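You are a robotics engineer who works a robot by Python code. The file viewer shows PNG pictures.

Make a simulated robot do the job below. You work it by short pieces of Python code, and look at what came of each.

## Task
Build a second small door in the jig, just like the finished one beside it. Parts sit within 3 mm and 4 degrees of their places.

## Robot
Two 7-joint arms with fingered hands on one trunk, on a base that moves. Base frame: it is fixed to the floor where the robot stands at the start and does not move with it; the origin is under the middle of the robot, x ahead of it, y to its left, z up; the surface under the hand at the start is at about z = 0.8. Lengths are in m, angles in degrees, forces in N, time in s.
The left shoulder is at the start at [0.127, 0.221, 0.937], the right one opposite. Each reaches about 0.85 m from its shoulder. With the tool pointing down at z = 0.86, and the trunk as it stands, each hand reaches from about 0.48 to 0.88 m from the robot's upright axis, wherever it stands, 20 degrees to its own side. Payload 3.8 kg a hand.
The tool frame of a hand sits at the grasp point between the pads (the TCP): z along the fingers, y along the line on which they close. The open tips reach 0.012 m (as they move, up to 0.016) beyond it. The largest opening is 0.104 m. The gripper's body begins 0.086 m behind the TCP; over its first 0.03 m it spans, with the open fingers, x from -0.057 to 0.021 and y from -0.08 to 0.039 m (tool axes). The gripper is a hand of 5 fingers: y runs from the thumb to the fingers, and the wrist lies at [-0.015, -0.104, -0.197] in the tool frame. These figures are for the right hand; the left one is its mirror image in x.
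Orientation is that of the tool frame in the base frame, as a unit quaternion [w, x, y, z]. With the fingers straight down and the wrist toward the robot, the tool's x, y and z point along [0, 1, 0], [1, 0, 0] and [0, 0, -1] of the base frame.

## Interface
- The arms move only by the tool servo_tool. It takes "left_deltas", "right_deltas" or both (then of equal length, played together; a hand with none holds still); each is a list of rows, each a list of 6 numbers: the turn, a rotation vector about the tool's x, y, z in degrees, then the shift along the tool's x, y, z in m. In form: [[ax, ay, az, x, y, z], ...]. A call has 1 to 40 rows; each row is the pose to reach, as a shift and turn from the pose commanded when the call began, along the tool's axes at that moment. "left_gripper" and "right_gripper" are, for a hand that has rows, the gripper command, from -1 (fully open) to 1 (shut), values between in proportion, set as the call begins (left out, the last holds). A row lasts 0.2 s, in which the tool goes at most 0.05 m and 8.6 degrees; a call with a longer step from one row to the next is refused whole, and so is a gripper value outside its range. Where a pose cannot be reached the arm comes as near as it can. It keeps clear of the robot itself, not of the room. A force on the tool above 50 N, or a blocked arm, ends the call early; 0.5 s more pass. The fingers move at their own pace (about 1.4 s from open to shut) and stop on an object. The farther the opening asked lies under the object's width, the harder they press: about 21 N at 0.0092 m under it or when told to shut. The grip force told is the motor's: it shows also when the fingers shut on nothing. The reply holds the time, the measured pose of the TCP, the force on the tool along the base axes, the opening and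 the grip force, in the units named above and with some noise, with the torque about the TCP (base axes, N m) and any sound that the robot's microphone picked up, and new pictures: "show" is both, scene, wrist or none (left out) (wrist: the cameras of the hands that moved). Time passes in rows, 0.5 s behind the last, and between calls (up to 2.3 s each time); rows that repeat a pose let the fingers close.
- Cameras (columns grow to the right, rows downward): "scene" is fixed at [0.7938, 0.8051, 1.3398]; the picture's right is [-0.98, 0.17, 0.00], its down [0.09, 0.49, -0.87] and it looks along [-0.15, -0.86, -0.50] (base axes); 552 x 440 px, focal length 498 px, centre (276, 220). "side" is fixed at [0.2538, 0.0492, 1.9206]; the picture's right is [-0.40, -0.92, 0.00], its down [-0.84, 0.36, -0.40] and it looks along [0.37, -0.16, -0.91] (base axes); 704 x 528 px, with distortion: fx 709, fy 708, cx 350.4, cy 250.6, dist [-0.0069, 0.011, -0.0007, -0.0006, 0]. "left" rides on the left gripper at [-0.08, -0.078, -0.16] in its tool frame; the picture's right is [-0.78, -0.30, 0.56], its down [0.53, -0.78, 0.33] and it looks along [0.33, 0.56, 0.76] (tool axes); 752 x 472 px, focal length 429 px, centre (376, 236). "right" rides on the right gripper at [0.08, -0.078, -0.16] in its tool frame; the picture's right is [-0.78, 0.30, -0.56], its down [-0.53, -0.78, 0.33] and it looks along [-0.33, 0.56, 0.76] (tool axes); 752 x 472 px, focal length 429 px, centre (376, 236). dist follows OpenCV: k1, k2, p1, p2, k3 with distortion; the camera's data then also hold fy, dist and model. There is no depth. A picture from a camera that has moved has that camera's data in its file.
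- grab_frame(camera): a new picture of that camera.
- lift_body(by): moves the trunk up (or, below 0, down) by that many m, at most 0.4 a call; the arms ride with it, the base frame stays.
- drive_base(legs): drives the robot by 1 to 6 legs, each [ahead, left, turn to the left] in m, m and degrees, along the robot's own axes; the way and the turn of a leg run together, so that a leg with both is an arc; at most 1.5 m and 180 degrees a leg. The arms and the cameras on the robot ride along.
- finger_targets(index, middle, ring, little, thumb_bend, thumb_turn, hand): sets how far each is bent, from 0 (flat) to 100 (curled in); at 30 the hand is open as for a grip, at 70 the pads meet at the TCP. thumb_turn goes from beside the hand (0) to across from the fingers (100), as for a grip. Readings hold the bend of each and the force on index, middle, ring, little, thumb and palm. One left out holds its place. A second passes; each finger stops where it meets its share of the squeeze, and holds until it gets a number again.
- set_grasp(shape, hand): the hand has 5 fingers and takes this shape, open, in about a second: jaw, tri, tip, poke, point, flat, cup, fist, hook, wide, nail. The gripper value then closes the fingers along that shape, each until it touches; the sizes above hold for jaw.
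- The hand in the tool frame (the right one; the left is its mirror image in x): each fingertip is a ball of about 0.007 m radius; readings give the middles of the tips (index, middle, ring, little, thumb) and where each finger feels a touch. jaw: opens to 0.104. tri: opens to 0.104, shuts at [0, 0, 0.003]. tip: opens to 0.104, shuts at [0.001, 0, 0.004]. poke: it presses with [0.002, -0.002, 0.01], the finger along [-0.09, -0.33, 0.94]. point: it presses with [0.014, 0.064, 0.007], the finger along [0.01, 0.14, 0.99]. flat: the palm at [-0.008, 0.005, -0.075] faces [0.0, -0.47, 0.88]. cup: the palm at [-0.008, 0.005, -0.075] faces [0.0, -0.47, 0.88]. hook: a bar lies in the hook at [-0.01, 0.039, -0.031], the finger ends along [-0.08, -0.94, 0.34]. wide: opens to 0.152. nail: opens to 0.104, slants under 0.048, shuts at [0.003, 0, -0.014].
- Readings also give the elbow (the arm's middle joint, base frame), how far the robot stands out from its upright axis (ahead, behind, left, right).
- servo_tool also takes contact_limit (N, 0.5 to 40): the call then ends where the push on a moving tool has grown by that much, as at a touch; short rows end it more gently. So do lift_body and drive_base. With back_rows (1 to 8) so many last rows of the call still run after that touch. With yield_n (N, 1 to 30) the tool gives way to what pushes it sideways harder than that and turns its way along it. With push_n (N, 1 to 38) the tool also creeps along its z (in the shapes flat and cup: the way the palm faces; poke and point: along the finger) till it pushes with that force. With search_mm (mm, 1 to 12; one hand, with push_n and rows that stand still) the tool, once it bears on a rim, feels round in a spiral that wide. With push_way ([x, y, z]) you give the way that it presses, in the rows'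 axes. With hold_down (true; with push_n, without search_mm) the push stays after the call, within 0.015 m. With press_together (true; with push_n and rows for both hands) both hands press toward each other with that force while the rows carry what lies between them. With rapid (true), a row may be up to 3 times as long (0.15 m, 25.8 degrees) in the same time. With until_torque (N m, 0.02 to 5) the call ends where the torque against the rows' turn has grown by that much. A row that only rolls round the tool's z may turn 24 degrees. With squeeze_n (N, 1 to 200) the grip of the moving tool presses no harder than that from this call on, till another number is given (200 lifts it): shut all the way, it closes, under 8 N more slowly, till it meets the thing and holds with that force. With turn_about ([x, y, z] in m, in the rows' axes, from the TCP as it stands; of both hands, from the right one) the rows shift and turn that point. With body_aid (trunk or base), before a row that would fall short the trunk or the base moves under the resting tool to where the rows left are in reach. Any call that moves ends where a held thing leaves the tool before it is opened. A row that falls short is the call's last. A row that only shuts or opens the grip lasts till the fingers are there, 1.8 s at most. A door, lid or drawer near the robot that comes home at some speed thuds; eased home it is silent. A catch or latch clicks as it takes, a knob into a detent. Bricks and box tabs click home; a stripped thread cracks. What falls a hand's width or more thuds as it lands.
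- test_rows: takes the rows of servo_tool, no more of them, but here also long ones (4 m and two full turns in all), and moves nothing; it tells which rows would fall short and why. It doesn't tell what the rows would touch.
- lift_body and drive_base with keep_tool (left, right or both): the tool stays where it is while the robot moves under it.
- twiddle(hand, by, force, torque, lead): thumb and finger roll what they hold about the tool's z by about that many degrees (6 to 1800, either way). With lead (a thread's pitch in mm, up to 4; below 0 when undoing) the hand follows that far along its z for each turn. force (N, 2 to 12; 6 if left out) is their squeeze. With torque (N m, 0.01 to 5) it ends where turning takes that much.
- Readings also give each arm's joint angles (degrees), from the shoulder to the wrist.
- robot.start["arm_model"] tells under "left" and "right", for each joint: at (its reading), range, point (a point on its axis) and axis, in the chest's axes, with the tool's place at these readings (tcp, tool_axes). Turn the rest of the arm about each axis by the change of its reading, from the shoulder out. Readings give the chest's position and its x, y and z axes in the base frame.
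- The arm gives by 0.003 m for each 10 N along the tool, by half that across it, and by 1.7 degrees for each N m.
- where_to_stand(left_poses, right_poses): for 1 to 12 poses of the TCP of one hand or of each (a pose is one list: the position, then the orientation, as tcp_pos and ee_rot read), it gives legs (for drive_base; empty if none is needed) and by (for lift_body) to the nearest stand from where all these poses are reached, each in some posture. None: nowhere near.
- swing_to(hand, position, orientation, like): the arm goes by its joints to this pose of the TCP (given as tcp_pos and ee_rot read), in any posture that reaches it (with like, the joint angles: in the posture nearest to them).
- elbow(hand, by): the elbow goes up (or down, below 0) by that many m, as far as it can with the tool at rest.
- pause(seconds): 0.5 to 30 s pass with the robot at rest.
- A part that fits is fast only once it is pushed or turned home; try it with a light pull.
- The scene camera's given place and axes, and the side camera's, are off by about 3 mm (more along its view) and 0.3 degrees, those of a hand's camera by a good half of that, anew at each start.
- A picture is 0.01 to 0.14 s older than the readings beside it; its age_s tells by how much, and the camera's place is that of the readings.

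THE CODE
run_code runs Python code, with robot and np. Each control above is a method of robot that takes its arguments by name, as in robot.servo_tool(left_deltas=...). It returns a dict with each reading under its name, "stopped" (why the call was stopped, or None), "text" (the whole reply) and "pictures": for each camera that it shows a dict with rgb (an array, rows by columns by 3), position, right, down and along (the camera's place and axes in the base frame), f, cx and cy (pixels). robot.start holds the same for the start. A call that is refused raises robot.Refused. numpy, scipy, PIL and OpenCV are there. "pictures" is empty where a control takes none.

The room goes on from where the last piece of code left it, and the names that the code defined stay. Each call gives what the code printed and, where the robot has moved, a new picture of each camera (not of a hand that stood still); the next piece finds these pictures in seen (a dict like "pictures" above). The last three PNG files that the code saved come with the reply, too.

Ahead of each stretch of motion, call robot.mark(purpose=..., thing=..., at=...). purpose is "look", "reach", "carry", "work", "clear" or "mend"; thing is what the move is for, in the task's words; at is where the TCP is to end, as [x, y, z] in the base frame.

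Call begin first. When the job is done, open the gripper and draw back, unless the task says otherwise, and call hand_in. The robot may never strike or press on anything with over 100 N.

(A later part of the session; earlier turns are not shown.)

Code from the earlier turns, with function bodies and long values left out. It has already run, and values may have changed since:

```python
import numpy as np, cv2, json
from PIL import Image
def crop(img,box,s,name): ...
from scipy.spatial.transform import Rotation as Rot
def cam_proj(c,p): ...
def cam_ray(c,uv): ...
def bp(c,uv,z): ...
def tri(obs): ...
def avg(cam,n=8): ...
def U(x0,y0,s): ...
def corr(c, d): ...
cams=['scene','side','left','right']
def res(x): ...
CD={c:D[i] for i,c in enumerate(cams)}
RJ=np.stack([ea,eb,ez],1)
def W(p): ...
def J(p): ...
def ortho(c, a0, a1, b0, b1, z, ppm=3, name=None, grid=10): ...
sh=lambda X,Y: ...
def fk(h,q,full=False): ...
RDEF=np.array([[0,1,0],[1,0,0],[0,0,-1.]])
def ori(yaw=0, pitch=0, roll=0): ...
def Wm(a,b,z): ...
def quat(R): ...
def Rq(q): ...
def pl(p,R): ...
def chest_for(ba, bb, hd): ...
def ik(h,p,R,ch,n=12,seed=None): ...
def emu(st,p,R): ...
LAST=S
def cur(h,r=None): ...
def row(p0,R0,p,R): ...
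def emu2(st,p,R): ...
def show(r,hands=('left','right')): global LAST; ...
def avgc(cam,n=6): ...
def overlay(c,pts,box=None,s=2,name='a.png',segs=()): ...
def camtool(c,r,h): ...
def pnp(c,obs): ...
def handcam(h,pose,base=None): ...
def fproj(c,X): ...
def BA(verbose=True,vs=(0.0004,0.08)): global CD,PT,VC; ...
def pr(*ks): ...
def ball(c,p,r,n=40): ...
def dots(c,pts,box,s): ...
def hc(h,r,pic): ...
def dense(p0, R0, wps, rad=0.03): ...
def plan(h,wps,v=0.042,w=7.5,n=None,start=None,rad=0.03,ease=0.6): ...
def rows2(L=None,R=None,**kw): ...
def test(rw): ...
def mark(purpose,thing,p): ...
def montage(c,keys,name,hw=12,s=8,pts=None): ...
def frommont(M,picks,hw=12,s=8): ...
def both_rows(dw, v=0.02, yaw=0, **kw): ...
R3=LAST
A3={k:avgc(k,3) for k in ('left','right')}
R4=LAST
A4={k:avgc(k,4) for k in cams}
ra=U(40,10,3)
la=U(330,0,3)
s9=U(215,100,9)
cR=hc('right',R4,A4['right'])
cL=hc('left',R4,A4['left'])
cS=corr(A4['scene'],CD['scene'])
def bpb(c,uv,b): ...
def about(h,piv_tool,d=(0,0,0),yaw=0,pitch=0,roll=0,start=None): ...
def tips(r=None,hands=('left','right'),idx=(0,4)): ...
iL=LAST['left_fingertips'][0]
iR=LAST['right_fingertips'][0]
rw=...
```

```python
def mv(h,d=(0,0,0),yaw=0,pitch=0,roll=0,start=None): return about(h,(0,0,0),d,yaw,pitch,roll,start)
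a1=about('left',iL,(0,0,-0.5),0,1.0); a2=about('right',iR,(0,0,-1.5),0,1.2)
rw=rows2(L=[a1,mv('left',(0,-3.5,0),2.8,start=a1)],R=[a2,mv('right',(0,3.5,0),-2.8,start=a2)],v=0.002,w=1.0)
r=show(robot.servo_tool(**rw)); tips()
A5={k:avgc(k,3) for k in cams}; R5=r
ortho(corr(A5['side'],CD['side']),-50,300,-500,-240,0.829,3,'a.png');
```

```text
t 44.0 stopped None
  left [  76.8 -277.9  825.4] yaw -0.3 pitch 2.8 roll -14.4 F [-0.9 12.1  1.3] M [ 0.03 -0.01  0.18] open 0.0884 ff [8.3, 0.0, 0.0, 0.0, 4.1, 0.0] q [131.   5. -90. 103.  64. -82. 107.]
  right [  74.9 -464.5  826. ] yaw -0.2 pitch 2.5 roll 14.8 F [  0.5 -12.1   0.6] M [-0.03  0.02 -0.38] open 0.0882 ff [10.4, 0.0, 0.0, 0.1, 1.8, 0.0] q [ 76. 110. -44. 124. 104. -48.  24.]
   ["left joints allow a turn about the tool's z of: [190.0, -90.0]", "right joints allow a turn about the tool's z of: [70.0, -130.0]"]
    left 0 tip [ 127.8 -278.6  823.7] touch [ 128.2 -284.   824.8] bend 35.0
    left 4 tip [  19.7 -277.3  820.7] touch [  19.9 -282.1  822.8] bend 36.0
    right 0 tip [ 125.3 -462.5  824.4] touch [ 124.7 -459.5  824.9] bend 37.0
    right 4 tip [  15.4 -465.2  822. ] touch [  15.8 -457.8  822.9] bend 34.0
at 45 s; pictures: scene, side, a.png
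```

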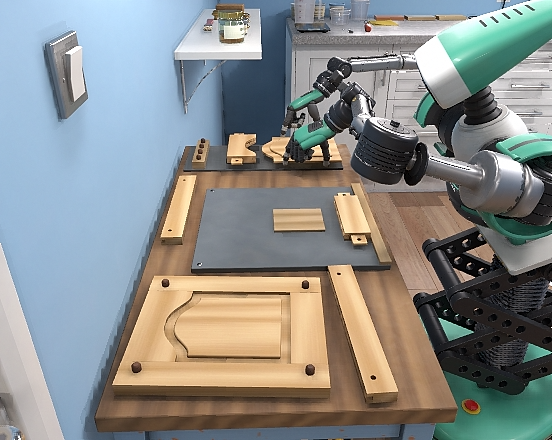

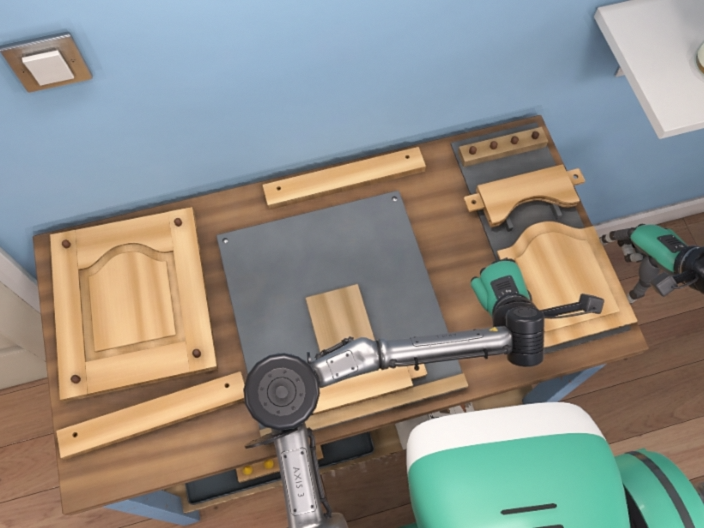

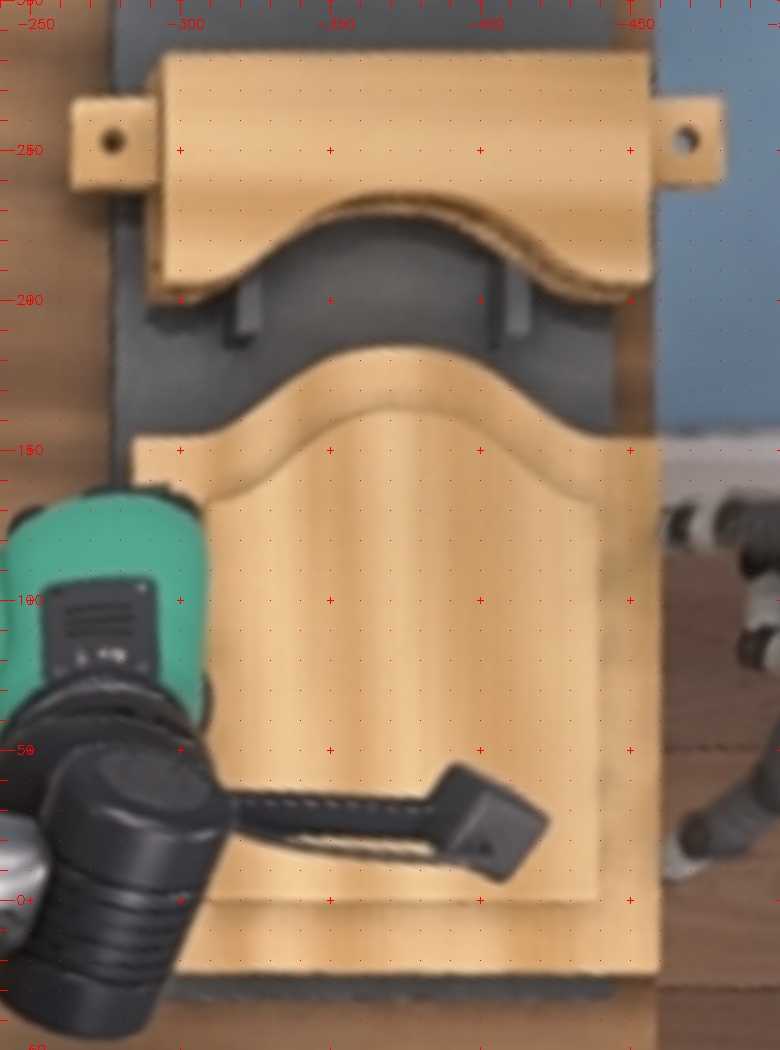

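```python
rw=rows2(L=[mv('left',(0,-1.5,0),1.0)],R=[mv('right',(0,1.5,0),-1.4)],n=3)
r=show(robot.servo_tool(**rw)); tips()
```

```text
t 48.6 stopped None
  left [  77.5 -279.   826.1] yaw 0.6 pitch 2.7 roll -14.5 F [ 0.  15.8 -0.4] M [ 0.04 -0.15  0.15] open 0.0855 ff [9.4, 0.0, 0.1, 0.0, 5.9, 0.0] q [131.   5. -90. 102.  64. -82. 107.]
  right [  76.  -462.9  826.7] yaw -1.0 pitch 2.6 roll 14.6 F [ -0.4 -14.6   1.2] M [-0.03 -0.06 -0.16] open 0.0865 ff [9.7, 0.0, 0.0, 0.0, 5.1, 0.0] q [ 75. 111. -43. 124. 103. -48.  26.]
   ["left joints allow a turn about the tool's z of: [190.0, -90.0]", "right joints allow a turn about the tool's z of: [70.0, -130.0]"]
    left 0 tip [ 128.6 -278.9  824.4] touch [ 129.3 -284.4  824.2] bend 36.0
    left 4 tip [  22.2 -276.4  822.1] touch [  21.6 -281.4  822.9] bend 38.0
    right 0 tip [ 126.  -463.4  824.6] touch [ 127.3 -459.6  824.5] bend 36.0
    right 4 tip [  19.7 -463.   822.8] touch [  20.2 -457.6  822.8] bend 38.0
at 49 s; pictures: scene, side
```

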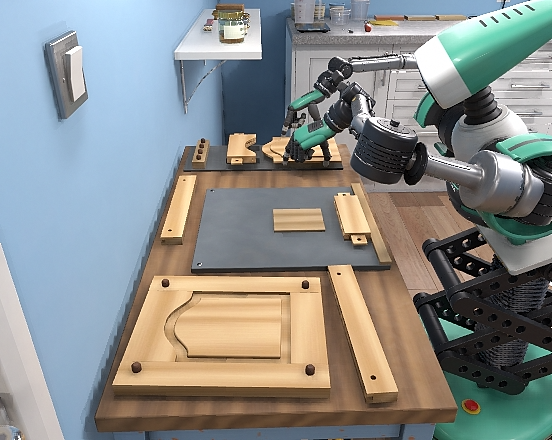

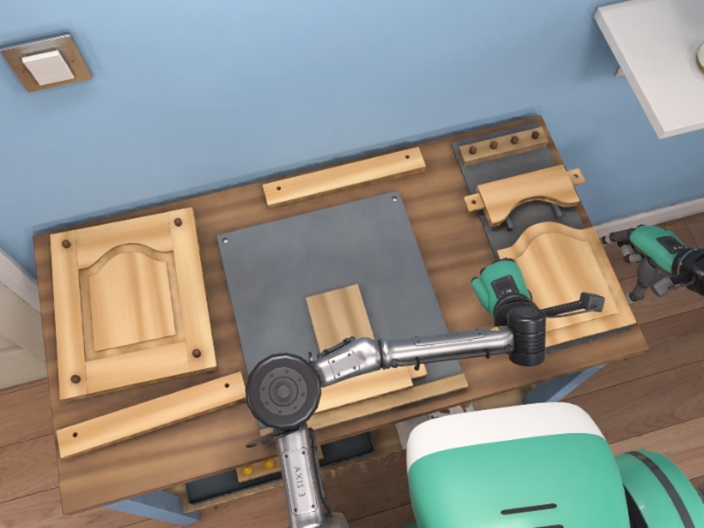

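```python
mark('carry','panel',Wm(116,-92,823))
rw=both_rows([(0,0,22)],v=0.004)
r=show(robot.servo_tool(show='wrist',**rw)); tips()
```

```text
t 51.0 stopped None
  left [  78.4 -278.8  847.3] yaw 1.0 pitch 2.5 roll -14.5 F [-0.2 14.7 -1.6] M [ 0.04 -0.06  0.22] open 0.0852 ff [9.7, 0.1, 0.1, 0.1, 5.0, 0.0] q [132.   4. -89. 101.  66. -83. 106.]
  right [  77.2 -461.6  846.2] yaw -1.3 pitch 2.5 roll 14.8 F [  0.1 -14.3  -1. ] M [-0.03  0.02 -0.18] open 0.0855 ff [9.8, 0.1, 0.1, 0.0, 4.9, 0.0] q [ 75. 109. -41. 123. 104. -51.  27.]
   ["left joints allow a turn about the tool's z of: [180.0, -80.0]", "right joints allow a turn about the tool's z of: [60.0, -120.0]"]
    left 0 tip [ 129.5 -278.6  845.4] touch [ 129.6 -283.   846.7] bend 36.0
    left 4 tip [  23.1 -276.5  843.5] touch [  22.7 -282.   844.9] bend 38.0
    right 0 tip [ 127.1 -462.4  844. ] touch [ 127.7 -456.9  844.6] bend 36.0
    right 4 tip [  22.1 -462.3  843.2] touch [  20.9 -455.7  842.6] bend 38.0
at 51 s; pictures: scene, right, left, side
```

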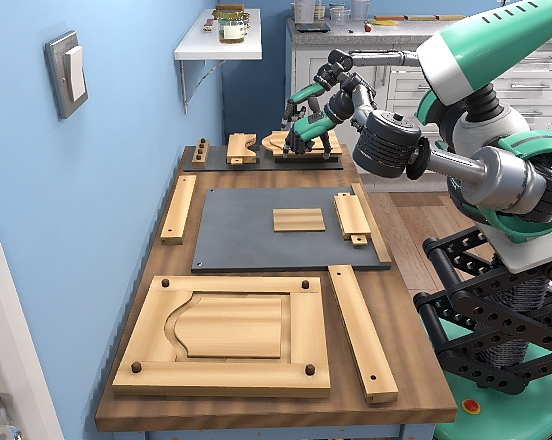

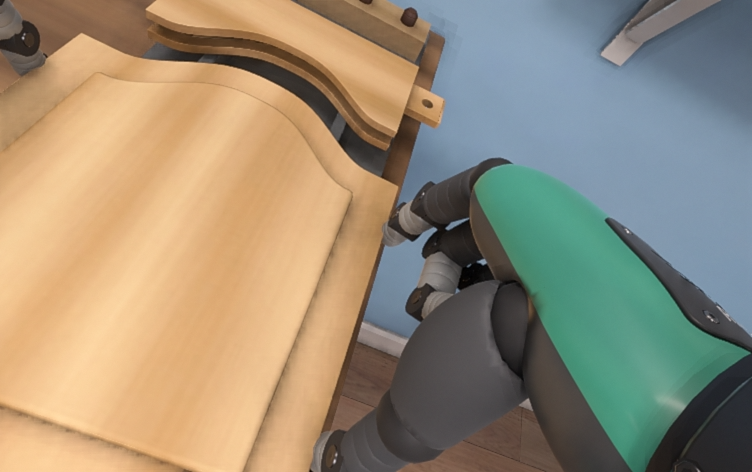

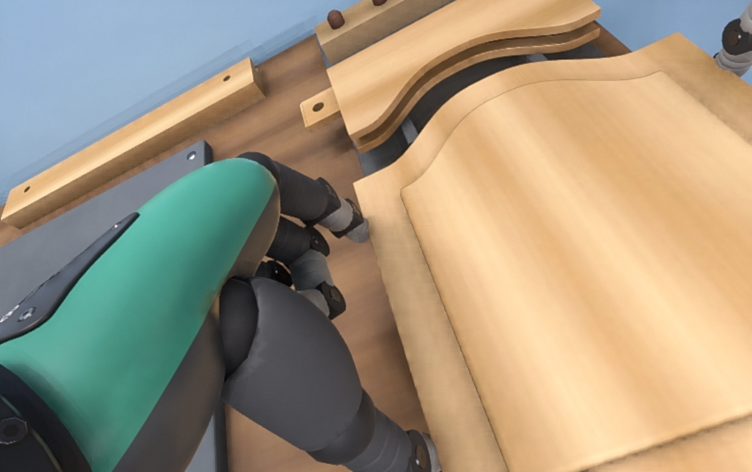

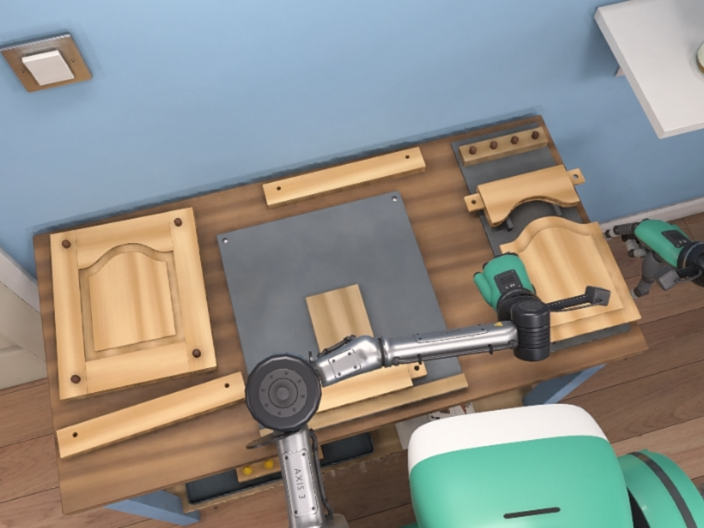

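```python
import re,ast
def getcmd(h):
    def ft(d):
        t=robot.test_rows(**{h+'_deltas':[[0,0,0]+list(d)]})['text']
        l=[x for x in t.split('\n') if 'fingertips at the last pose' in x and x.startswith(h)][0]
        return np.array(ast.literal_eval(l[l.index('[['):]))
    cols=[];mids=[]
    for k in range(3):
        e=np.zeros(3); e[k]=1.5
        a,b=ft(e.tolist()),ft((-e).tolist()); cols.append((a-b).mean(0)/3); mids.append((a+b)/2)
    u,s_,vt=np.linalg.svd(np.array(cols).T); R=u@vt
    return (np.mean(mids,0)-np.array(LAST[h+'_fingertips'])@R.T).mean(0),R
def desc(p,R):
    y,x,pp=Rot.from_matrix(RJ.T@R@RDEF.T).as_euler('ZXY',degrees=True); return '%s yaw %.2f pitch %.2f roll %.2f'%(np.round(J(p)*1000,1),y,-pp,x)
CMD={h:getcmd(h) for h in ('left','right')}
for h in CMD: print(h,'cmd',desc(*CMD[h]),'| meas',desc(*cur(h)))
```

```text
left cmd [  75.9 -283.7  847.9] yaw 0.15 pitch 2.73 roll -14.80 | meas [  78.4 -278.8  847.3] yaw 0.97 pitch 2.53 roll -14.50
right cmd [  75.5 -457.5  846.6] yaw -0.72 pitch 2.44 roll 15.16 | meas [  77.2 -461.6  846.2] yaw -1.33 pitch 2.47 roll 14.79
at 54 s; pictures: scene, side
```

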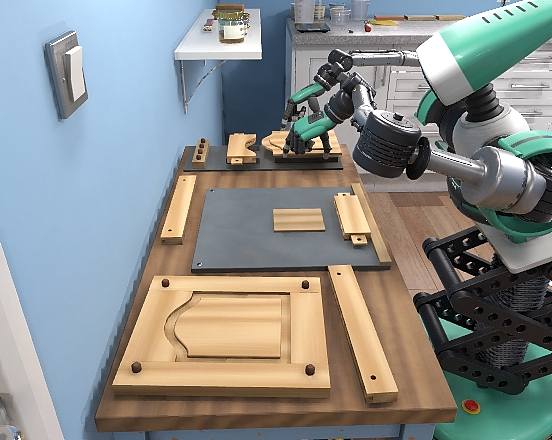

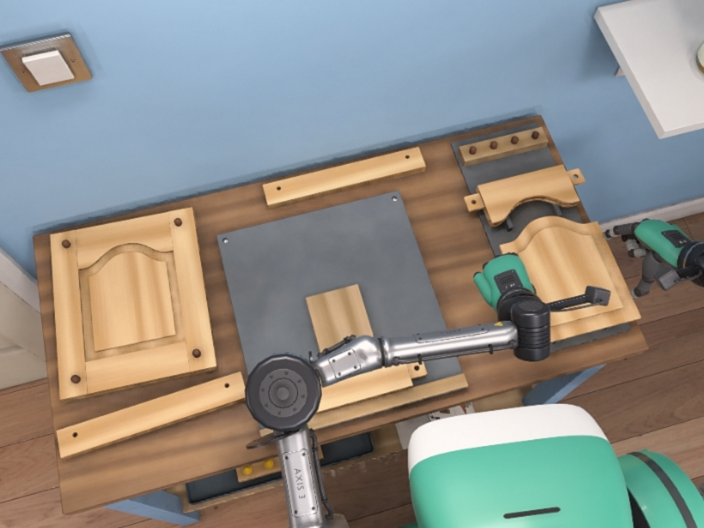

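```python
def go(L=None,R=None,v=0.042,w=7.5,n=None,rad=0.03,ease=0.6,dry=False,hold=0,**kw):
    W_={h:x for h,x in (('left',L),('right',R)) if x is not None}
    nn=n or max(plan(h,x,v=v,w=w,start=CMD[h],rad=rad,ease=ease)[1] for h,x in W_.items())
    rw={h+'_deltas':plan(h,x,v=v,w=w,n=nn,start=CMD[h],rad=rad,ease=ease)[0] for h,x in W_.items()}
    for k in rw: rw[k]=rw[k]+[rw[k][-1]]*hold
    if dry: return test(rw)
    r=robot.servo_tool(**rw,**kw); show(r,list(W_))
    for h in W_:
        if r['stopped'] is None and not any(k in kw for k in('push_n','yield_n')):
            p,R0=CMD[h]; d=np.array(rw[h+'_deltas'][-1]); CMD[h]=(p+R0@d[3:],R0@Rot.from_rotvec(np.radians(d[:3])).as_matrix())
        else: CMD[h]=getcmd(h)
    return r
def cm(h,d=(0,0,0),yaw=0,pitch=0,roll=0,piv=(0,0,0)): return about(h,piv,d,yaw,pitch,roll,CMD[h])
r=go(L=[cm('left',(20,135,0))],R=[cm('right',(20,135,1))],v=0.016); tips()
f=[r['left_finger forces'][4],r['right_finger forces'][4],r['left_finger forces'][0],r['right_finger forces'][0]]
if min(f)>3 and max(f)<14:
    r=go(L=[cm('left',(35,236,0))],R=[cm('right',(35,236,0))],v=0.018); tips()
```

```text
t 58.9 stopped None
  left [  97.4 -144.7  847.1] yaw 0.8 pitch 2.3 roll -14.6 F [-0.8 14.  -1.2] M [ 0.04 -0.02  0.13] open 0.0846 ff [9.2, 0.0, 0.0, 0.1, 5.5, 0.0] q [131.  31. -89. 120.  67. -80.  98.]
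  right [  95.6 -327.5  848.7] yaw -1.4 pitch 2.5 roll 14.6 F [  0.7 -14.6  -0.7] M [-0.03  0.01 -0.17] open 0.0849 ff [9.5, 0.1, 0.1, 0.0, 5.1, 0.0] q [ 74.  77. -28. 131.  75. -77.  56.]
   ["left joints allow a turn about the tool's z of: [240.0, -100.0]", "right joints allow a turn about the tool's z of: [140.0, -210.0]"]
    left 0 tip [ 148.3 -145.9  845. ] touch [ 149.  -149.   845.1] bend 36.0
    left 4 tip [  42.6 -143.   842.7] touch [  42.3 -148.2  845.1] bend 38.0
    right 0 tip [ 145.5 -327.5  846.8] touch [ 145.7 -322.8  847.7] bend 36.0
    right 4 tip [  40.5 -328.2  845.7] touch [  39.3 -322.7  844.9] bend 38.0
t 63.2 stopped None
  left [131.8  92.9 848.7] yaw 1.1 pitch 2.5 roll -14.7 F [-0.2 15.3 -1.2] M [ 0.07 -0.06  0.23] open 0.0846 ff [10.0, 0.0, 0.0, 0.1, 5.3, 0.0] q [128.  74. -87. 126.  77. -68.  62.]
  right [130.2 -91.8 846.2] yaw -1.4 pitch 2.2 roll 14.6 F [ -0.3 -15.8  -1.5] M [-0.04  0.08 -0.17] open 0.0847 ff [9.8, 0.0, 0.1, 0.0, 5.4, 0.0] q [ 96.  26. -56. 116.  48. -99.  77.]
   ["left joints allow a turn about the tool's z of: [210.0, -150.0]", "right joints allow a turn about the tool's z of: [110.0, -220.0]"]
    left 0 tip [182.3  93.4 846.9] touch [182.7  88.5 846.7] bend 36.0
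    left 4 tip [ 77.4  93.6 844.2] touch [ 77.1  89.1 845.7] bend 38.0
    right 0 tip [180.2 -91.7 844. ] touch [179.6 -87.1 844.6] bend 37.0
    right 4 tip [ 73.8 -92.8 842.7] touch [ 74.1 -87.4 842.7] bend 38.0
at 63 s; pictures: scene, right, left, side
```

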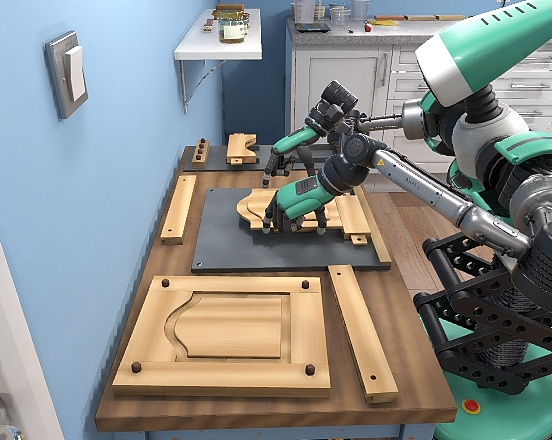

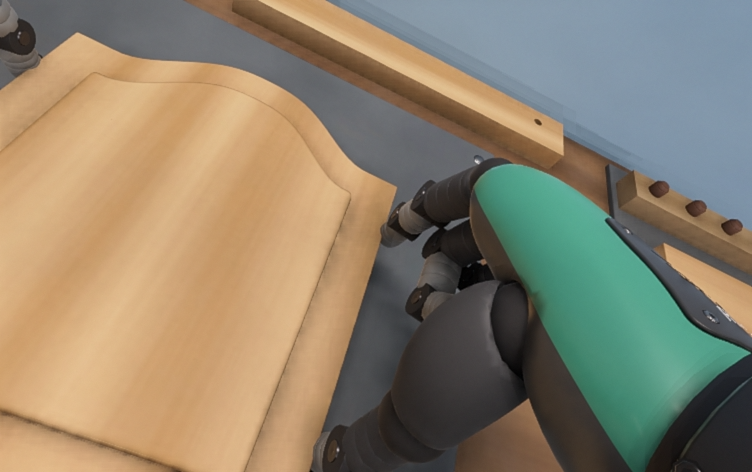

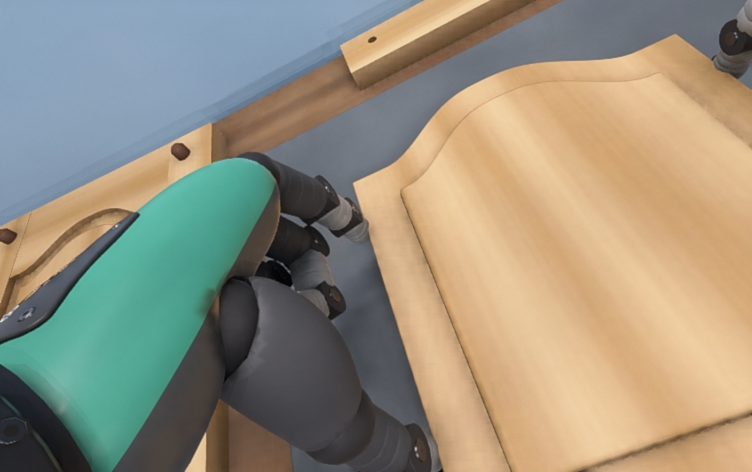

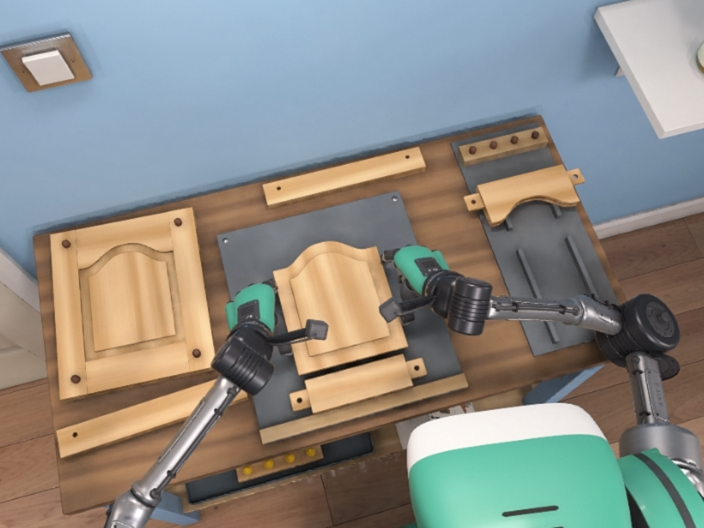

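```python
def snap(names=cams,n=4):
    out={}
    for k in names:
        a=avgc(k,n); out[k]=corr(a,CD[k]) if k in('scene','side') else hc(k,LAST,a)
    return out
V=snap(['side','scene'])
i1=ortho(V['side'],-50,260,-130,130,0.850,3)
i2=ortho(V['side'],-50,260,-130,130,0.831,3)
Image.fromarray(np.hstack([i1,i2])).save('a.png')
crop(V['scene']['rgb'],(225,175,395,260),8,'b.png')
```

```text
at 66 s; pictures: a.png, b.png
```

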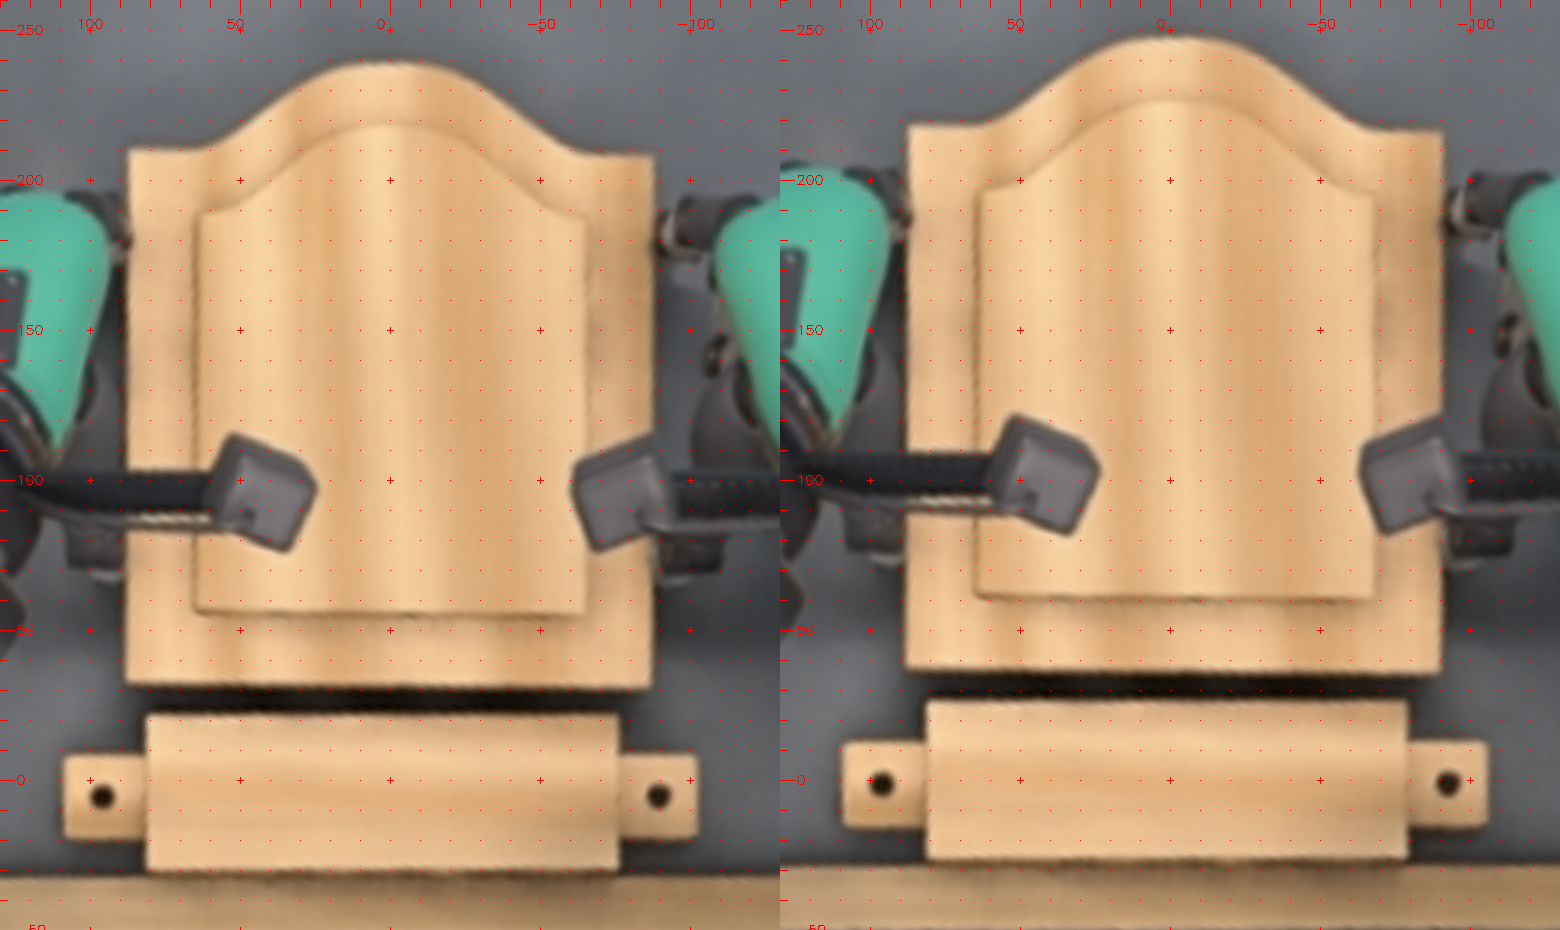

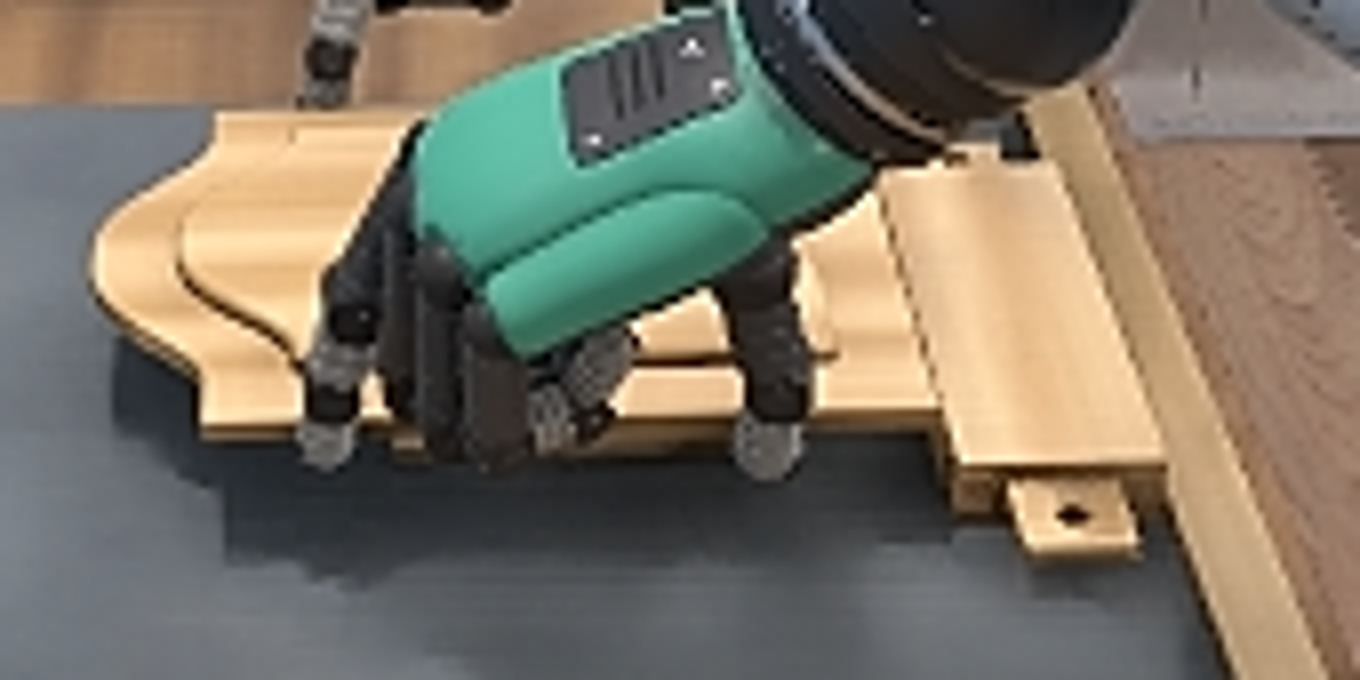

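```python
r=go(L=[cm('left',(0.3,0.5,-27.3))],R=[cm('right',(1.0,0.5,-25))],v=0.005,contact_limit=4); tips()
print(r['left_touch'],r['right_touch'])
```

```text
t 69.9 stopped stopped in row 5 (right hand): the arm was blocked (forearm on something outside); the commanded pose is now the measured one
  left [131.6  99.1 834. ] yaw 1.3 pitch 2.6 roll -14.7 F [ 0.5  5.7 -2.1] M [ 0.02 -0.02  0.06] open 0.0872 ff [3.8, 0.0, 0.0, 0.0, 2.6, 0.0] q [126.  75. -87. 126.  75. -66.  62.]
  right [133.5 -91.5 842.9] yaw -1.4 pitch 3.2 roll 14.3 F [-1.6 -7.8  0. ] M [ 0.02 -0.07  0.15] open 0.086 ff [2.0, 0.1, 0.0, 0.1, 4.4, 0.1] q [ 96.  27. -56. 117.  46. -98.  76.]
   ["left joints allow a turn about the tool's z of: [210.0, -140.0]", "right joints allow a turn about the tool's z of: [110.0, -220.0]", 'the right forearm leant on something, up to 59 N', 'hardest press of base, trunk or arm so far: 59 N', 'stops so far: 1', 'stopped in row 5 (right hand): the arm was blocked (forearm on something outside); the commanded pose is now the measured one']
    left 0 tip [182.2  97.8 832.7] touch [181.8  93.  831.9] bend 36.0
    left 4 tip [ 76.9  97.9 830.3] touch [ 75.9  90.7 831.6] bend 38.0
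    right 0 tip [181.5 -89.5 841.5] touch [181.5 -85.2 838.8] bend 37.0
    right 4 tip [ 78.  -91.5 838.2] touch [ 78.  -84.8 838.1] bend 38.0
[[-0.0065, 0.0499, 0.0061], None, None, None, [-0.0063, -0.056, 0.0016]] [[0.0063, 0.0474, 0.0085], None, None, None, [0.004, -0.0559, 0.0028]]
at 71 s; hardest press of base, trunk or arm so far: 59 N; pictures: scene, right, left, side
```

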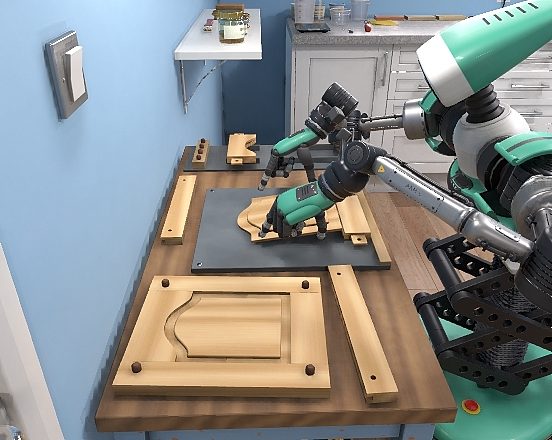

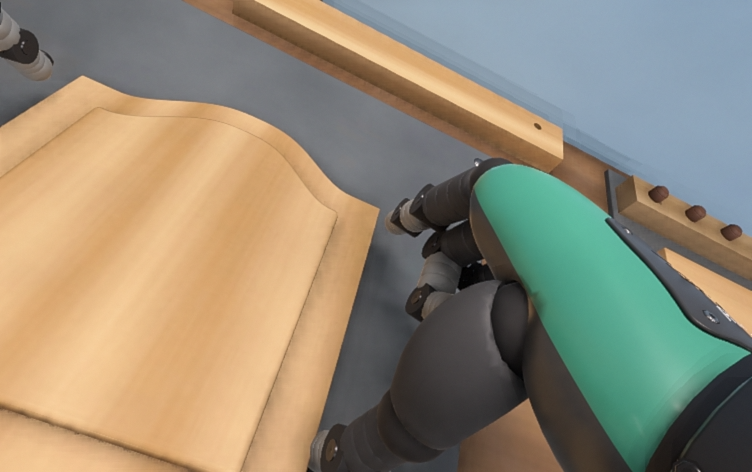

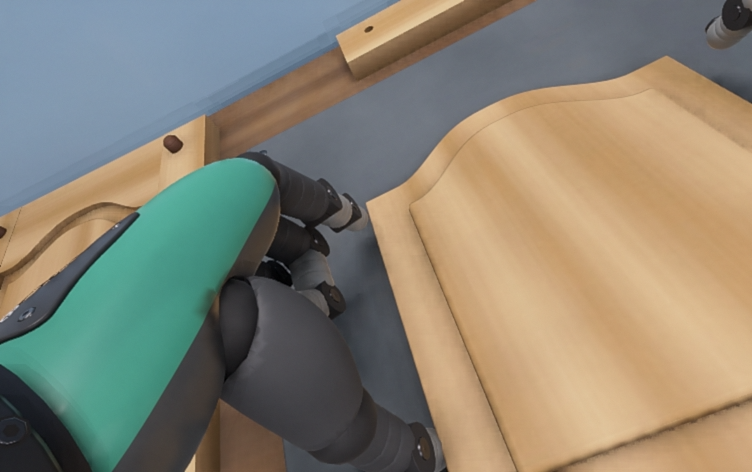

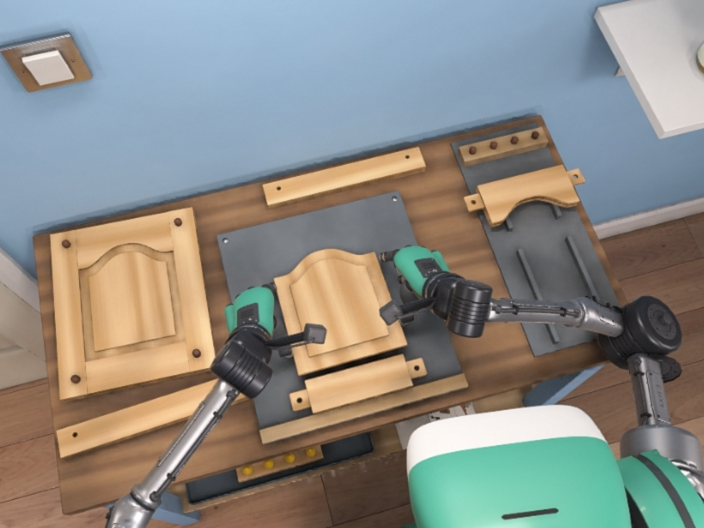

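```python
r=show(robot.pause(seconds=0.5)); tips()
for h in ('left','right'): print(h,'elbow',np.round(J(r[h+'_elbow'])*1000)); CMD[h]=getcmd(h); print(desc(*CMD[h]))
V=snap(['side','scene'])
crop(V['side']['rgb'],(440,180,704,440),4,'a.png')
crop(V['scene']['rgb'],(225,175,395,260),8,'b.png')
```

```text
t 73.5 stopped None
  left [132.4  96.1 837. ] yaw 0.6 pitch 2.8 roll -14.8 F [-1.   3.5 -0.8] M [-0.01 -0.04 -0.19] open 0.0934 ff [0.1, 0.1, 0.1, 0.0, 3.8, 0.1] q [126.  75. -87. 126.  76. -66.  62.]
  right [133.3 -91.7 843.3] yaw -0.8 pitch 3.4 roll 14.5 F [ 0.1 -4.3 -0.2] M [-0.02 -0.03  0.21] open 0.0914 ff [0.1, 0.0, 0.0, 0.0, 3.8, 0.0] q [ 96.  27. -56. 117.  46. -98.  76.]
   ['the right forearm leant on something, up to 38 N', 'hardest press of base, trunk or arm so far: 59 N', 'stops so far: 1']
    left 0 tip [189.7  96.2 837.8] touch None bend 30.0
    left 4 tip [ 77.7  95.5 833.2] touch [ 77.8  90.2 834.5] bend 38.0
    right 0 tip [190.7 -92.2 843.6] touch None bend 31.0
    right 4 tip [ 77.9 -92.1 838.5] touch [ 77.8 -85.3 838.6] bend 38.0
left elbow [-204.  392.  960.]
[132.3  93.4 837. ] yaw 0.98 pitch 2.57 roll -14.64
right elbow [ -47. -436.  868.]
[133.6 -91.2 841.1] yaw -1.12 pitch 2.99 roll 14.88
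at 75 s; hardest press of base, trunk or arm so far: 59 N; pictures: scene, side, a.png, b.png
```

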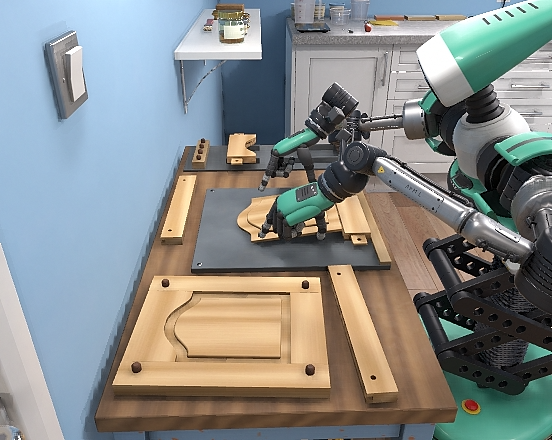

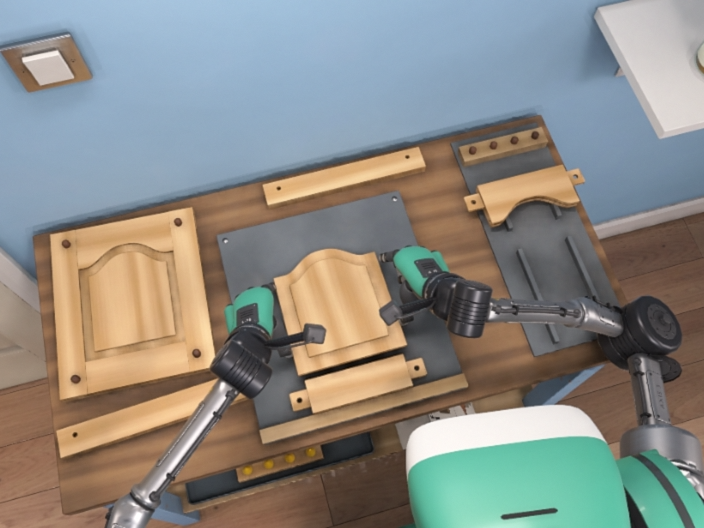

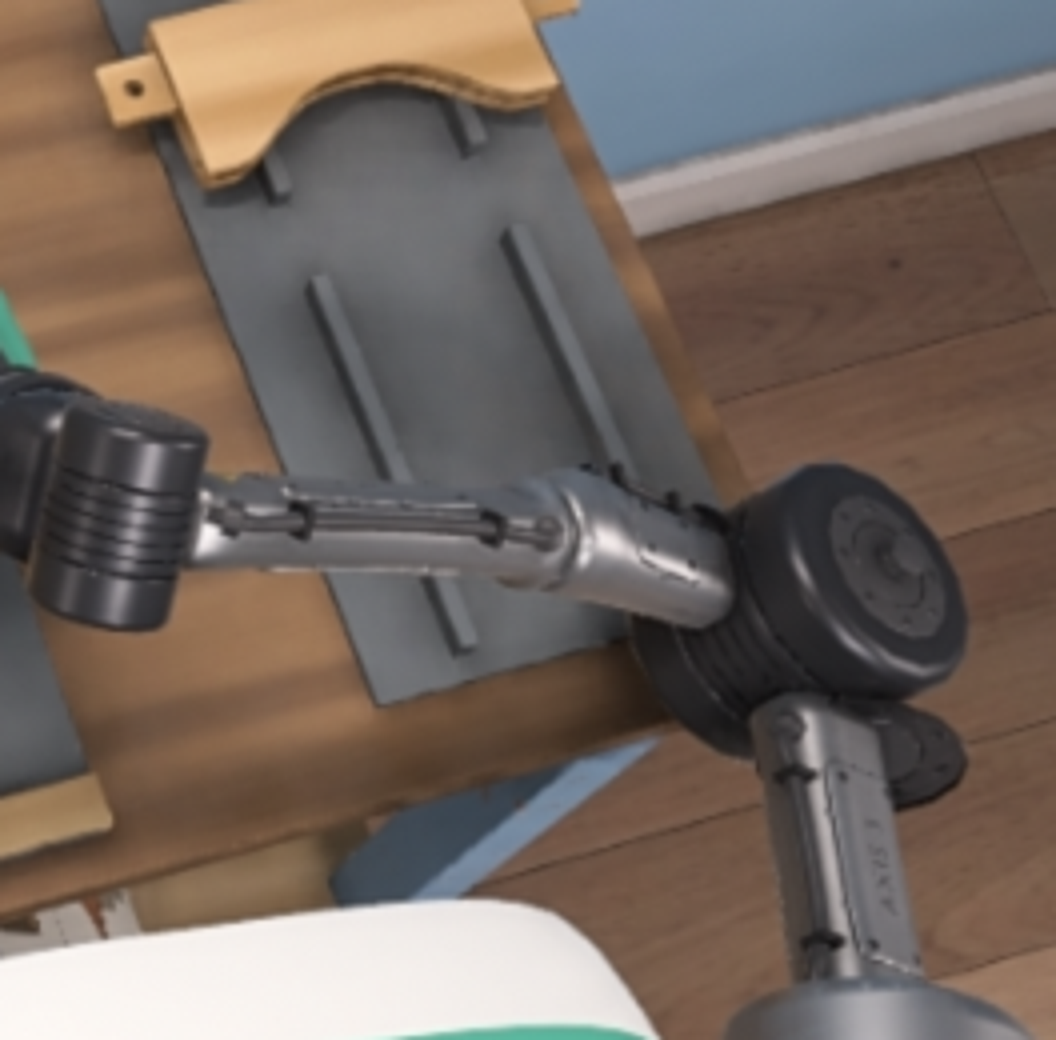

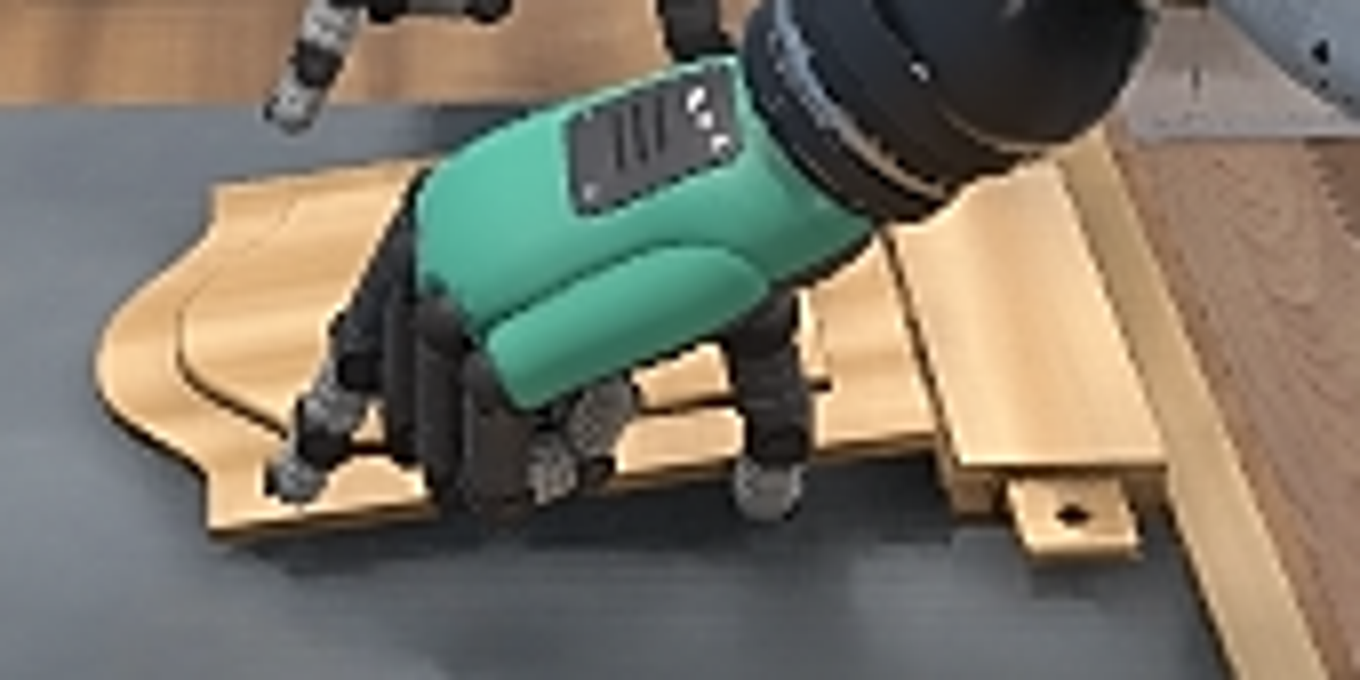

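```python
mark('mend','panel',cur('right')[0])
_show=show
def show(r,hands=('left','right')):
    _show(r,hands); print('   elbows',[np.round(J(r[h+'_elbow'])*1000).tolist() for h in ('left','right')]); return r
r=show(robot.elbow(hand='right',by=0.13)); tips()
for h in ('left','right'): CMD[h]=getcmd(h); print(desc(*CMD[h]))
```

```text
t 77.2 stopped None
  left [132.   93.3 836.7] yaw 0.5 pitch 2.6 roll -14.7 F [-0.3  3.9 -1.4] M [-0.03 -0.06 -0.21] open 0.0931 ff [0.0, 0.0, 0.0, 0.0, 4.0, 0.0] q [126.  75. -87. 126.  75. -66.  62.]
  right [133.  -91.6 840.7] yaw -0.8 pitch 3.1 roll 14.7 F [-0.1 -3.8 -1.8] M [-0.05 -0.01  0.24] open 0.0914 ff [0.0, 0.0, 0.0, 0.1, 4.0, 0.0] q [127.  36. -88. 117.  64. -77.  91.]
   ['the right forearm leant on something, up to 21 N', 'hardest press of base, trunk or arm so far: 59 N', 'stops so far: 1']
   elbows [[-203.0, 395.0, 960.0], [-65.0, -473.0, 992.0]]
    left 0 tip [189.3  93.3 837.4] touch None bend 30.0
    left 4 tip [ 76.9  93.6 832.3] touch [ 77.   88.5 835.3] bend 38.0
    right 0 tip [190.4 -92.1 840.7] touch None bend 31.0
    right 4 tip [ 77.5 -92.2 836.1] touch [ 77.7 -86.5 835.8] bend 38.0
[132.4  93.4 837.1] yaw 0.98 pitch 2.57 roll -14.64
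[133.6 -91.2 841.1] yaw -1.12 pitch 2.99 roll 14.88
at 78 s; hardest press of base, trunk or arm so far: 59 N; pictures: scene, side
```

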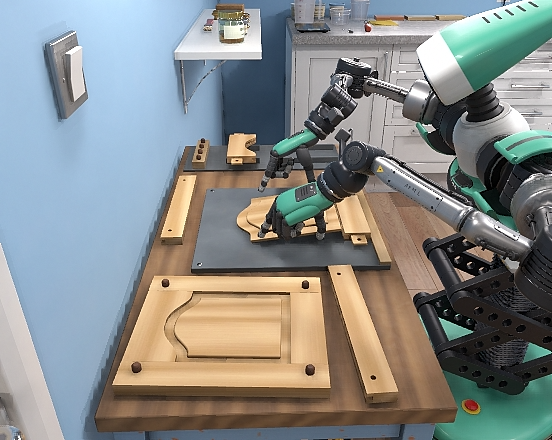

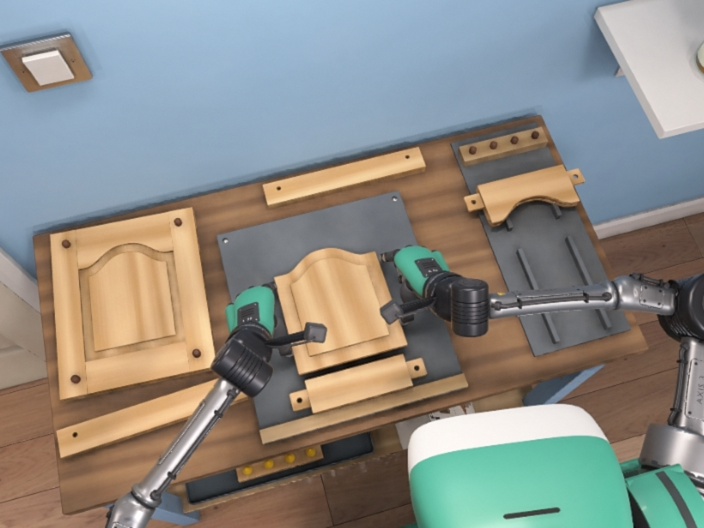

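```python
mark('carry','panel',Wm(118,-92,822))
tL=LAST['left_fingertips'][4]; tR=LAST['right_fingertips'][4]
r=go(L=[cm('left',(0,0,-4),2.0,-0.3,piv=tL),cm('left',(0,0,-13.3),2.0,-1.2,piv=tL)],R=[cm('right',(0,0,-5),-1.6,-0.3,piv=tR),cm('right',(0,0,-16.8),-1.6,-1.2,piv=tR)],v=0.003,w=0.8); tips()
V=snap(['side','scene'])
ortho(V['side'],-50,260,-130,130,0.825,3,'a.png')
crop(V['scene']['rgb'],(225,175,395,260),8,'b.png')
```

```text
t 80.2 stopped None
  left [133.8  96.5 824.4] yaw 3.2 pitch 1.4 roll -14.4 F [0.9 5.1 0.8] M [ 0.05  0.06 -0.24] open 0.0933 ff [0.1, 0.0, 0.1, 0.0, 5.7, 0.1] q [125.  75. -88. 126.  74. -67.  64.]
  right [133.6 -94.5 823.1] yaw -2.8 pitch 1.9 roll 14.9 F [ 0.1 -4.8  1.2] M [-0.    0.08  0.23] open 0.0914 ff [0.0, 0.1, 0.0, 0.1, 6.2, 0.0] q [127.  36. -90. 117.  64. -76.  93.]
   ["left joints allow a turn about the tool's z of: [210.0, -140.0]", "right joints allow a turn about the tool's z of: [130.0, -230.0]", 'hardest press of base, trunk or arm so far: 59 N', 'stops so far: 1']
   elbows [[-199.0, 393.0, 954.0], [-58.0, -471.0, 990.0]]
    left 0 tip [191.1  98.8 823.9] touch None bend 30.0
    left 4 tip [ 78.7  94.6 821. ] touch [ 78.1  90.9 820.7] bend 38.0
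    right 0 tip [191.  -96.6 821.9] touch None bend 31.0
    right 4 tip [ 78.1 -93.3 819.7] touch [ 75.9 -89.8 817.2] bend 38.0
at 81 s; hardest press of base, trunk or arm so far: 59 N; pictures: scene, right, left, side, a.png, b.png
```

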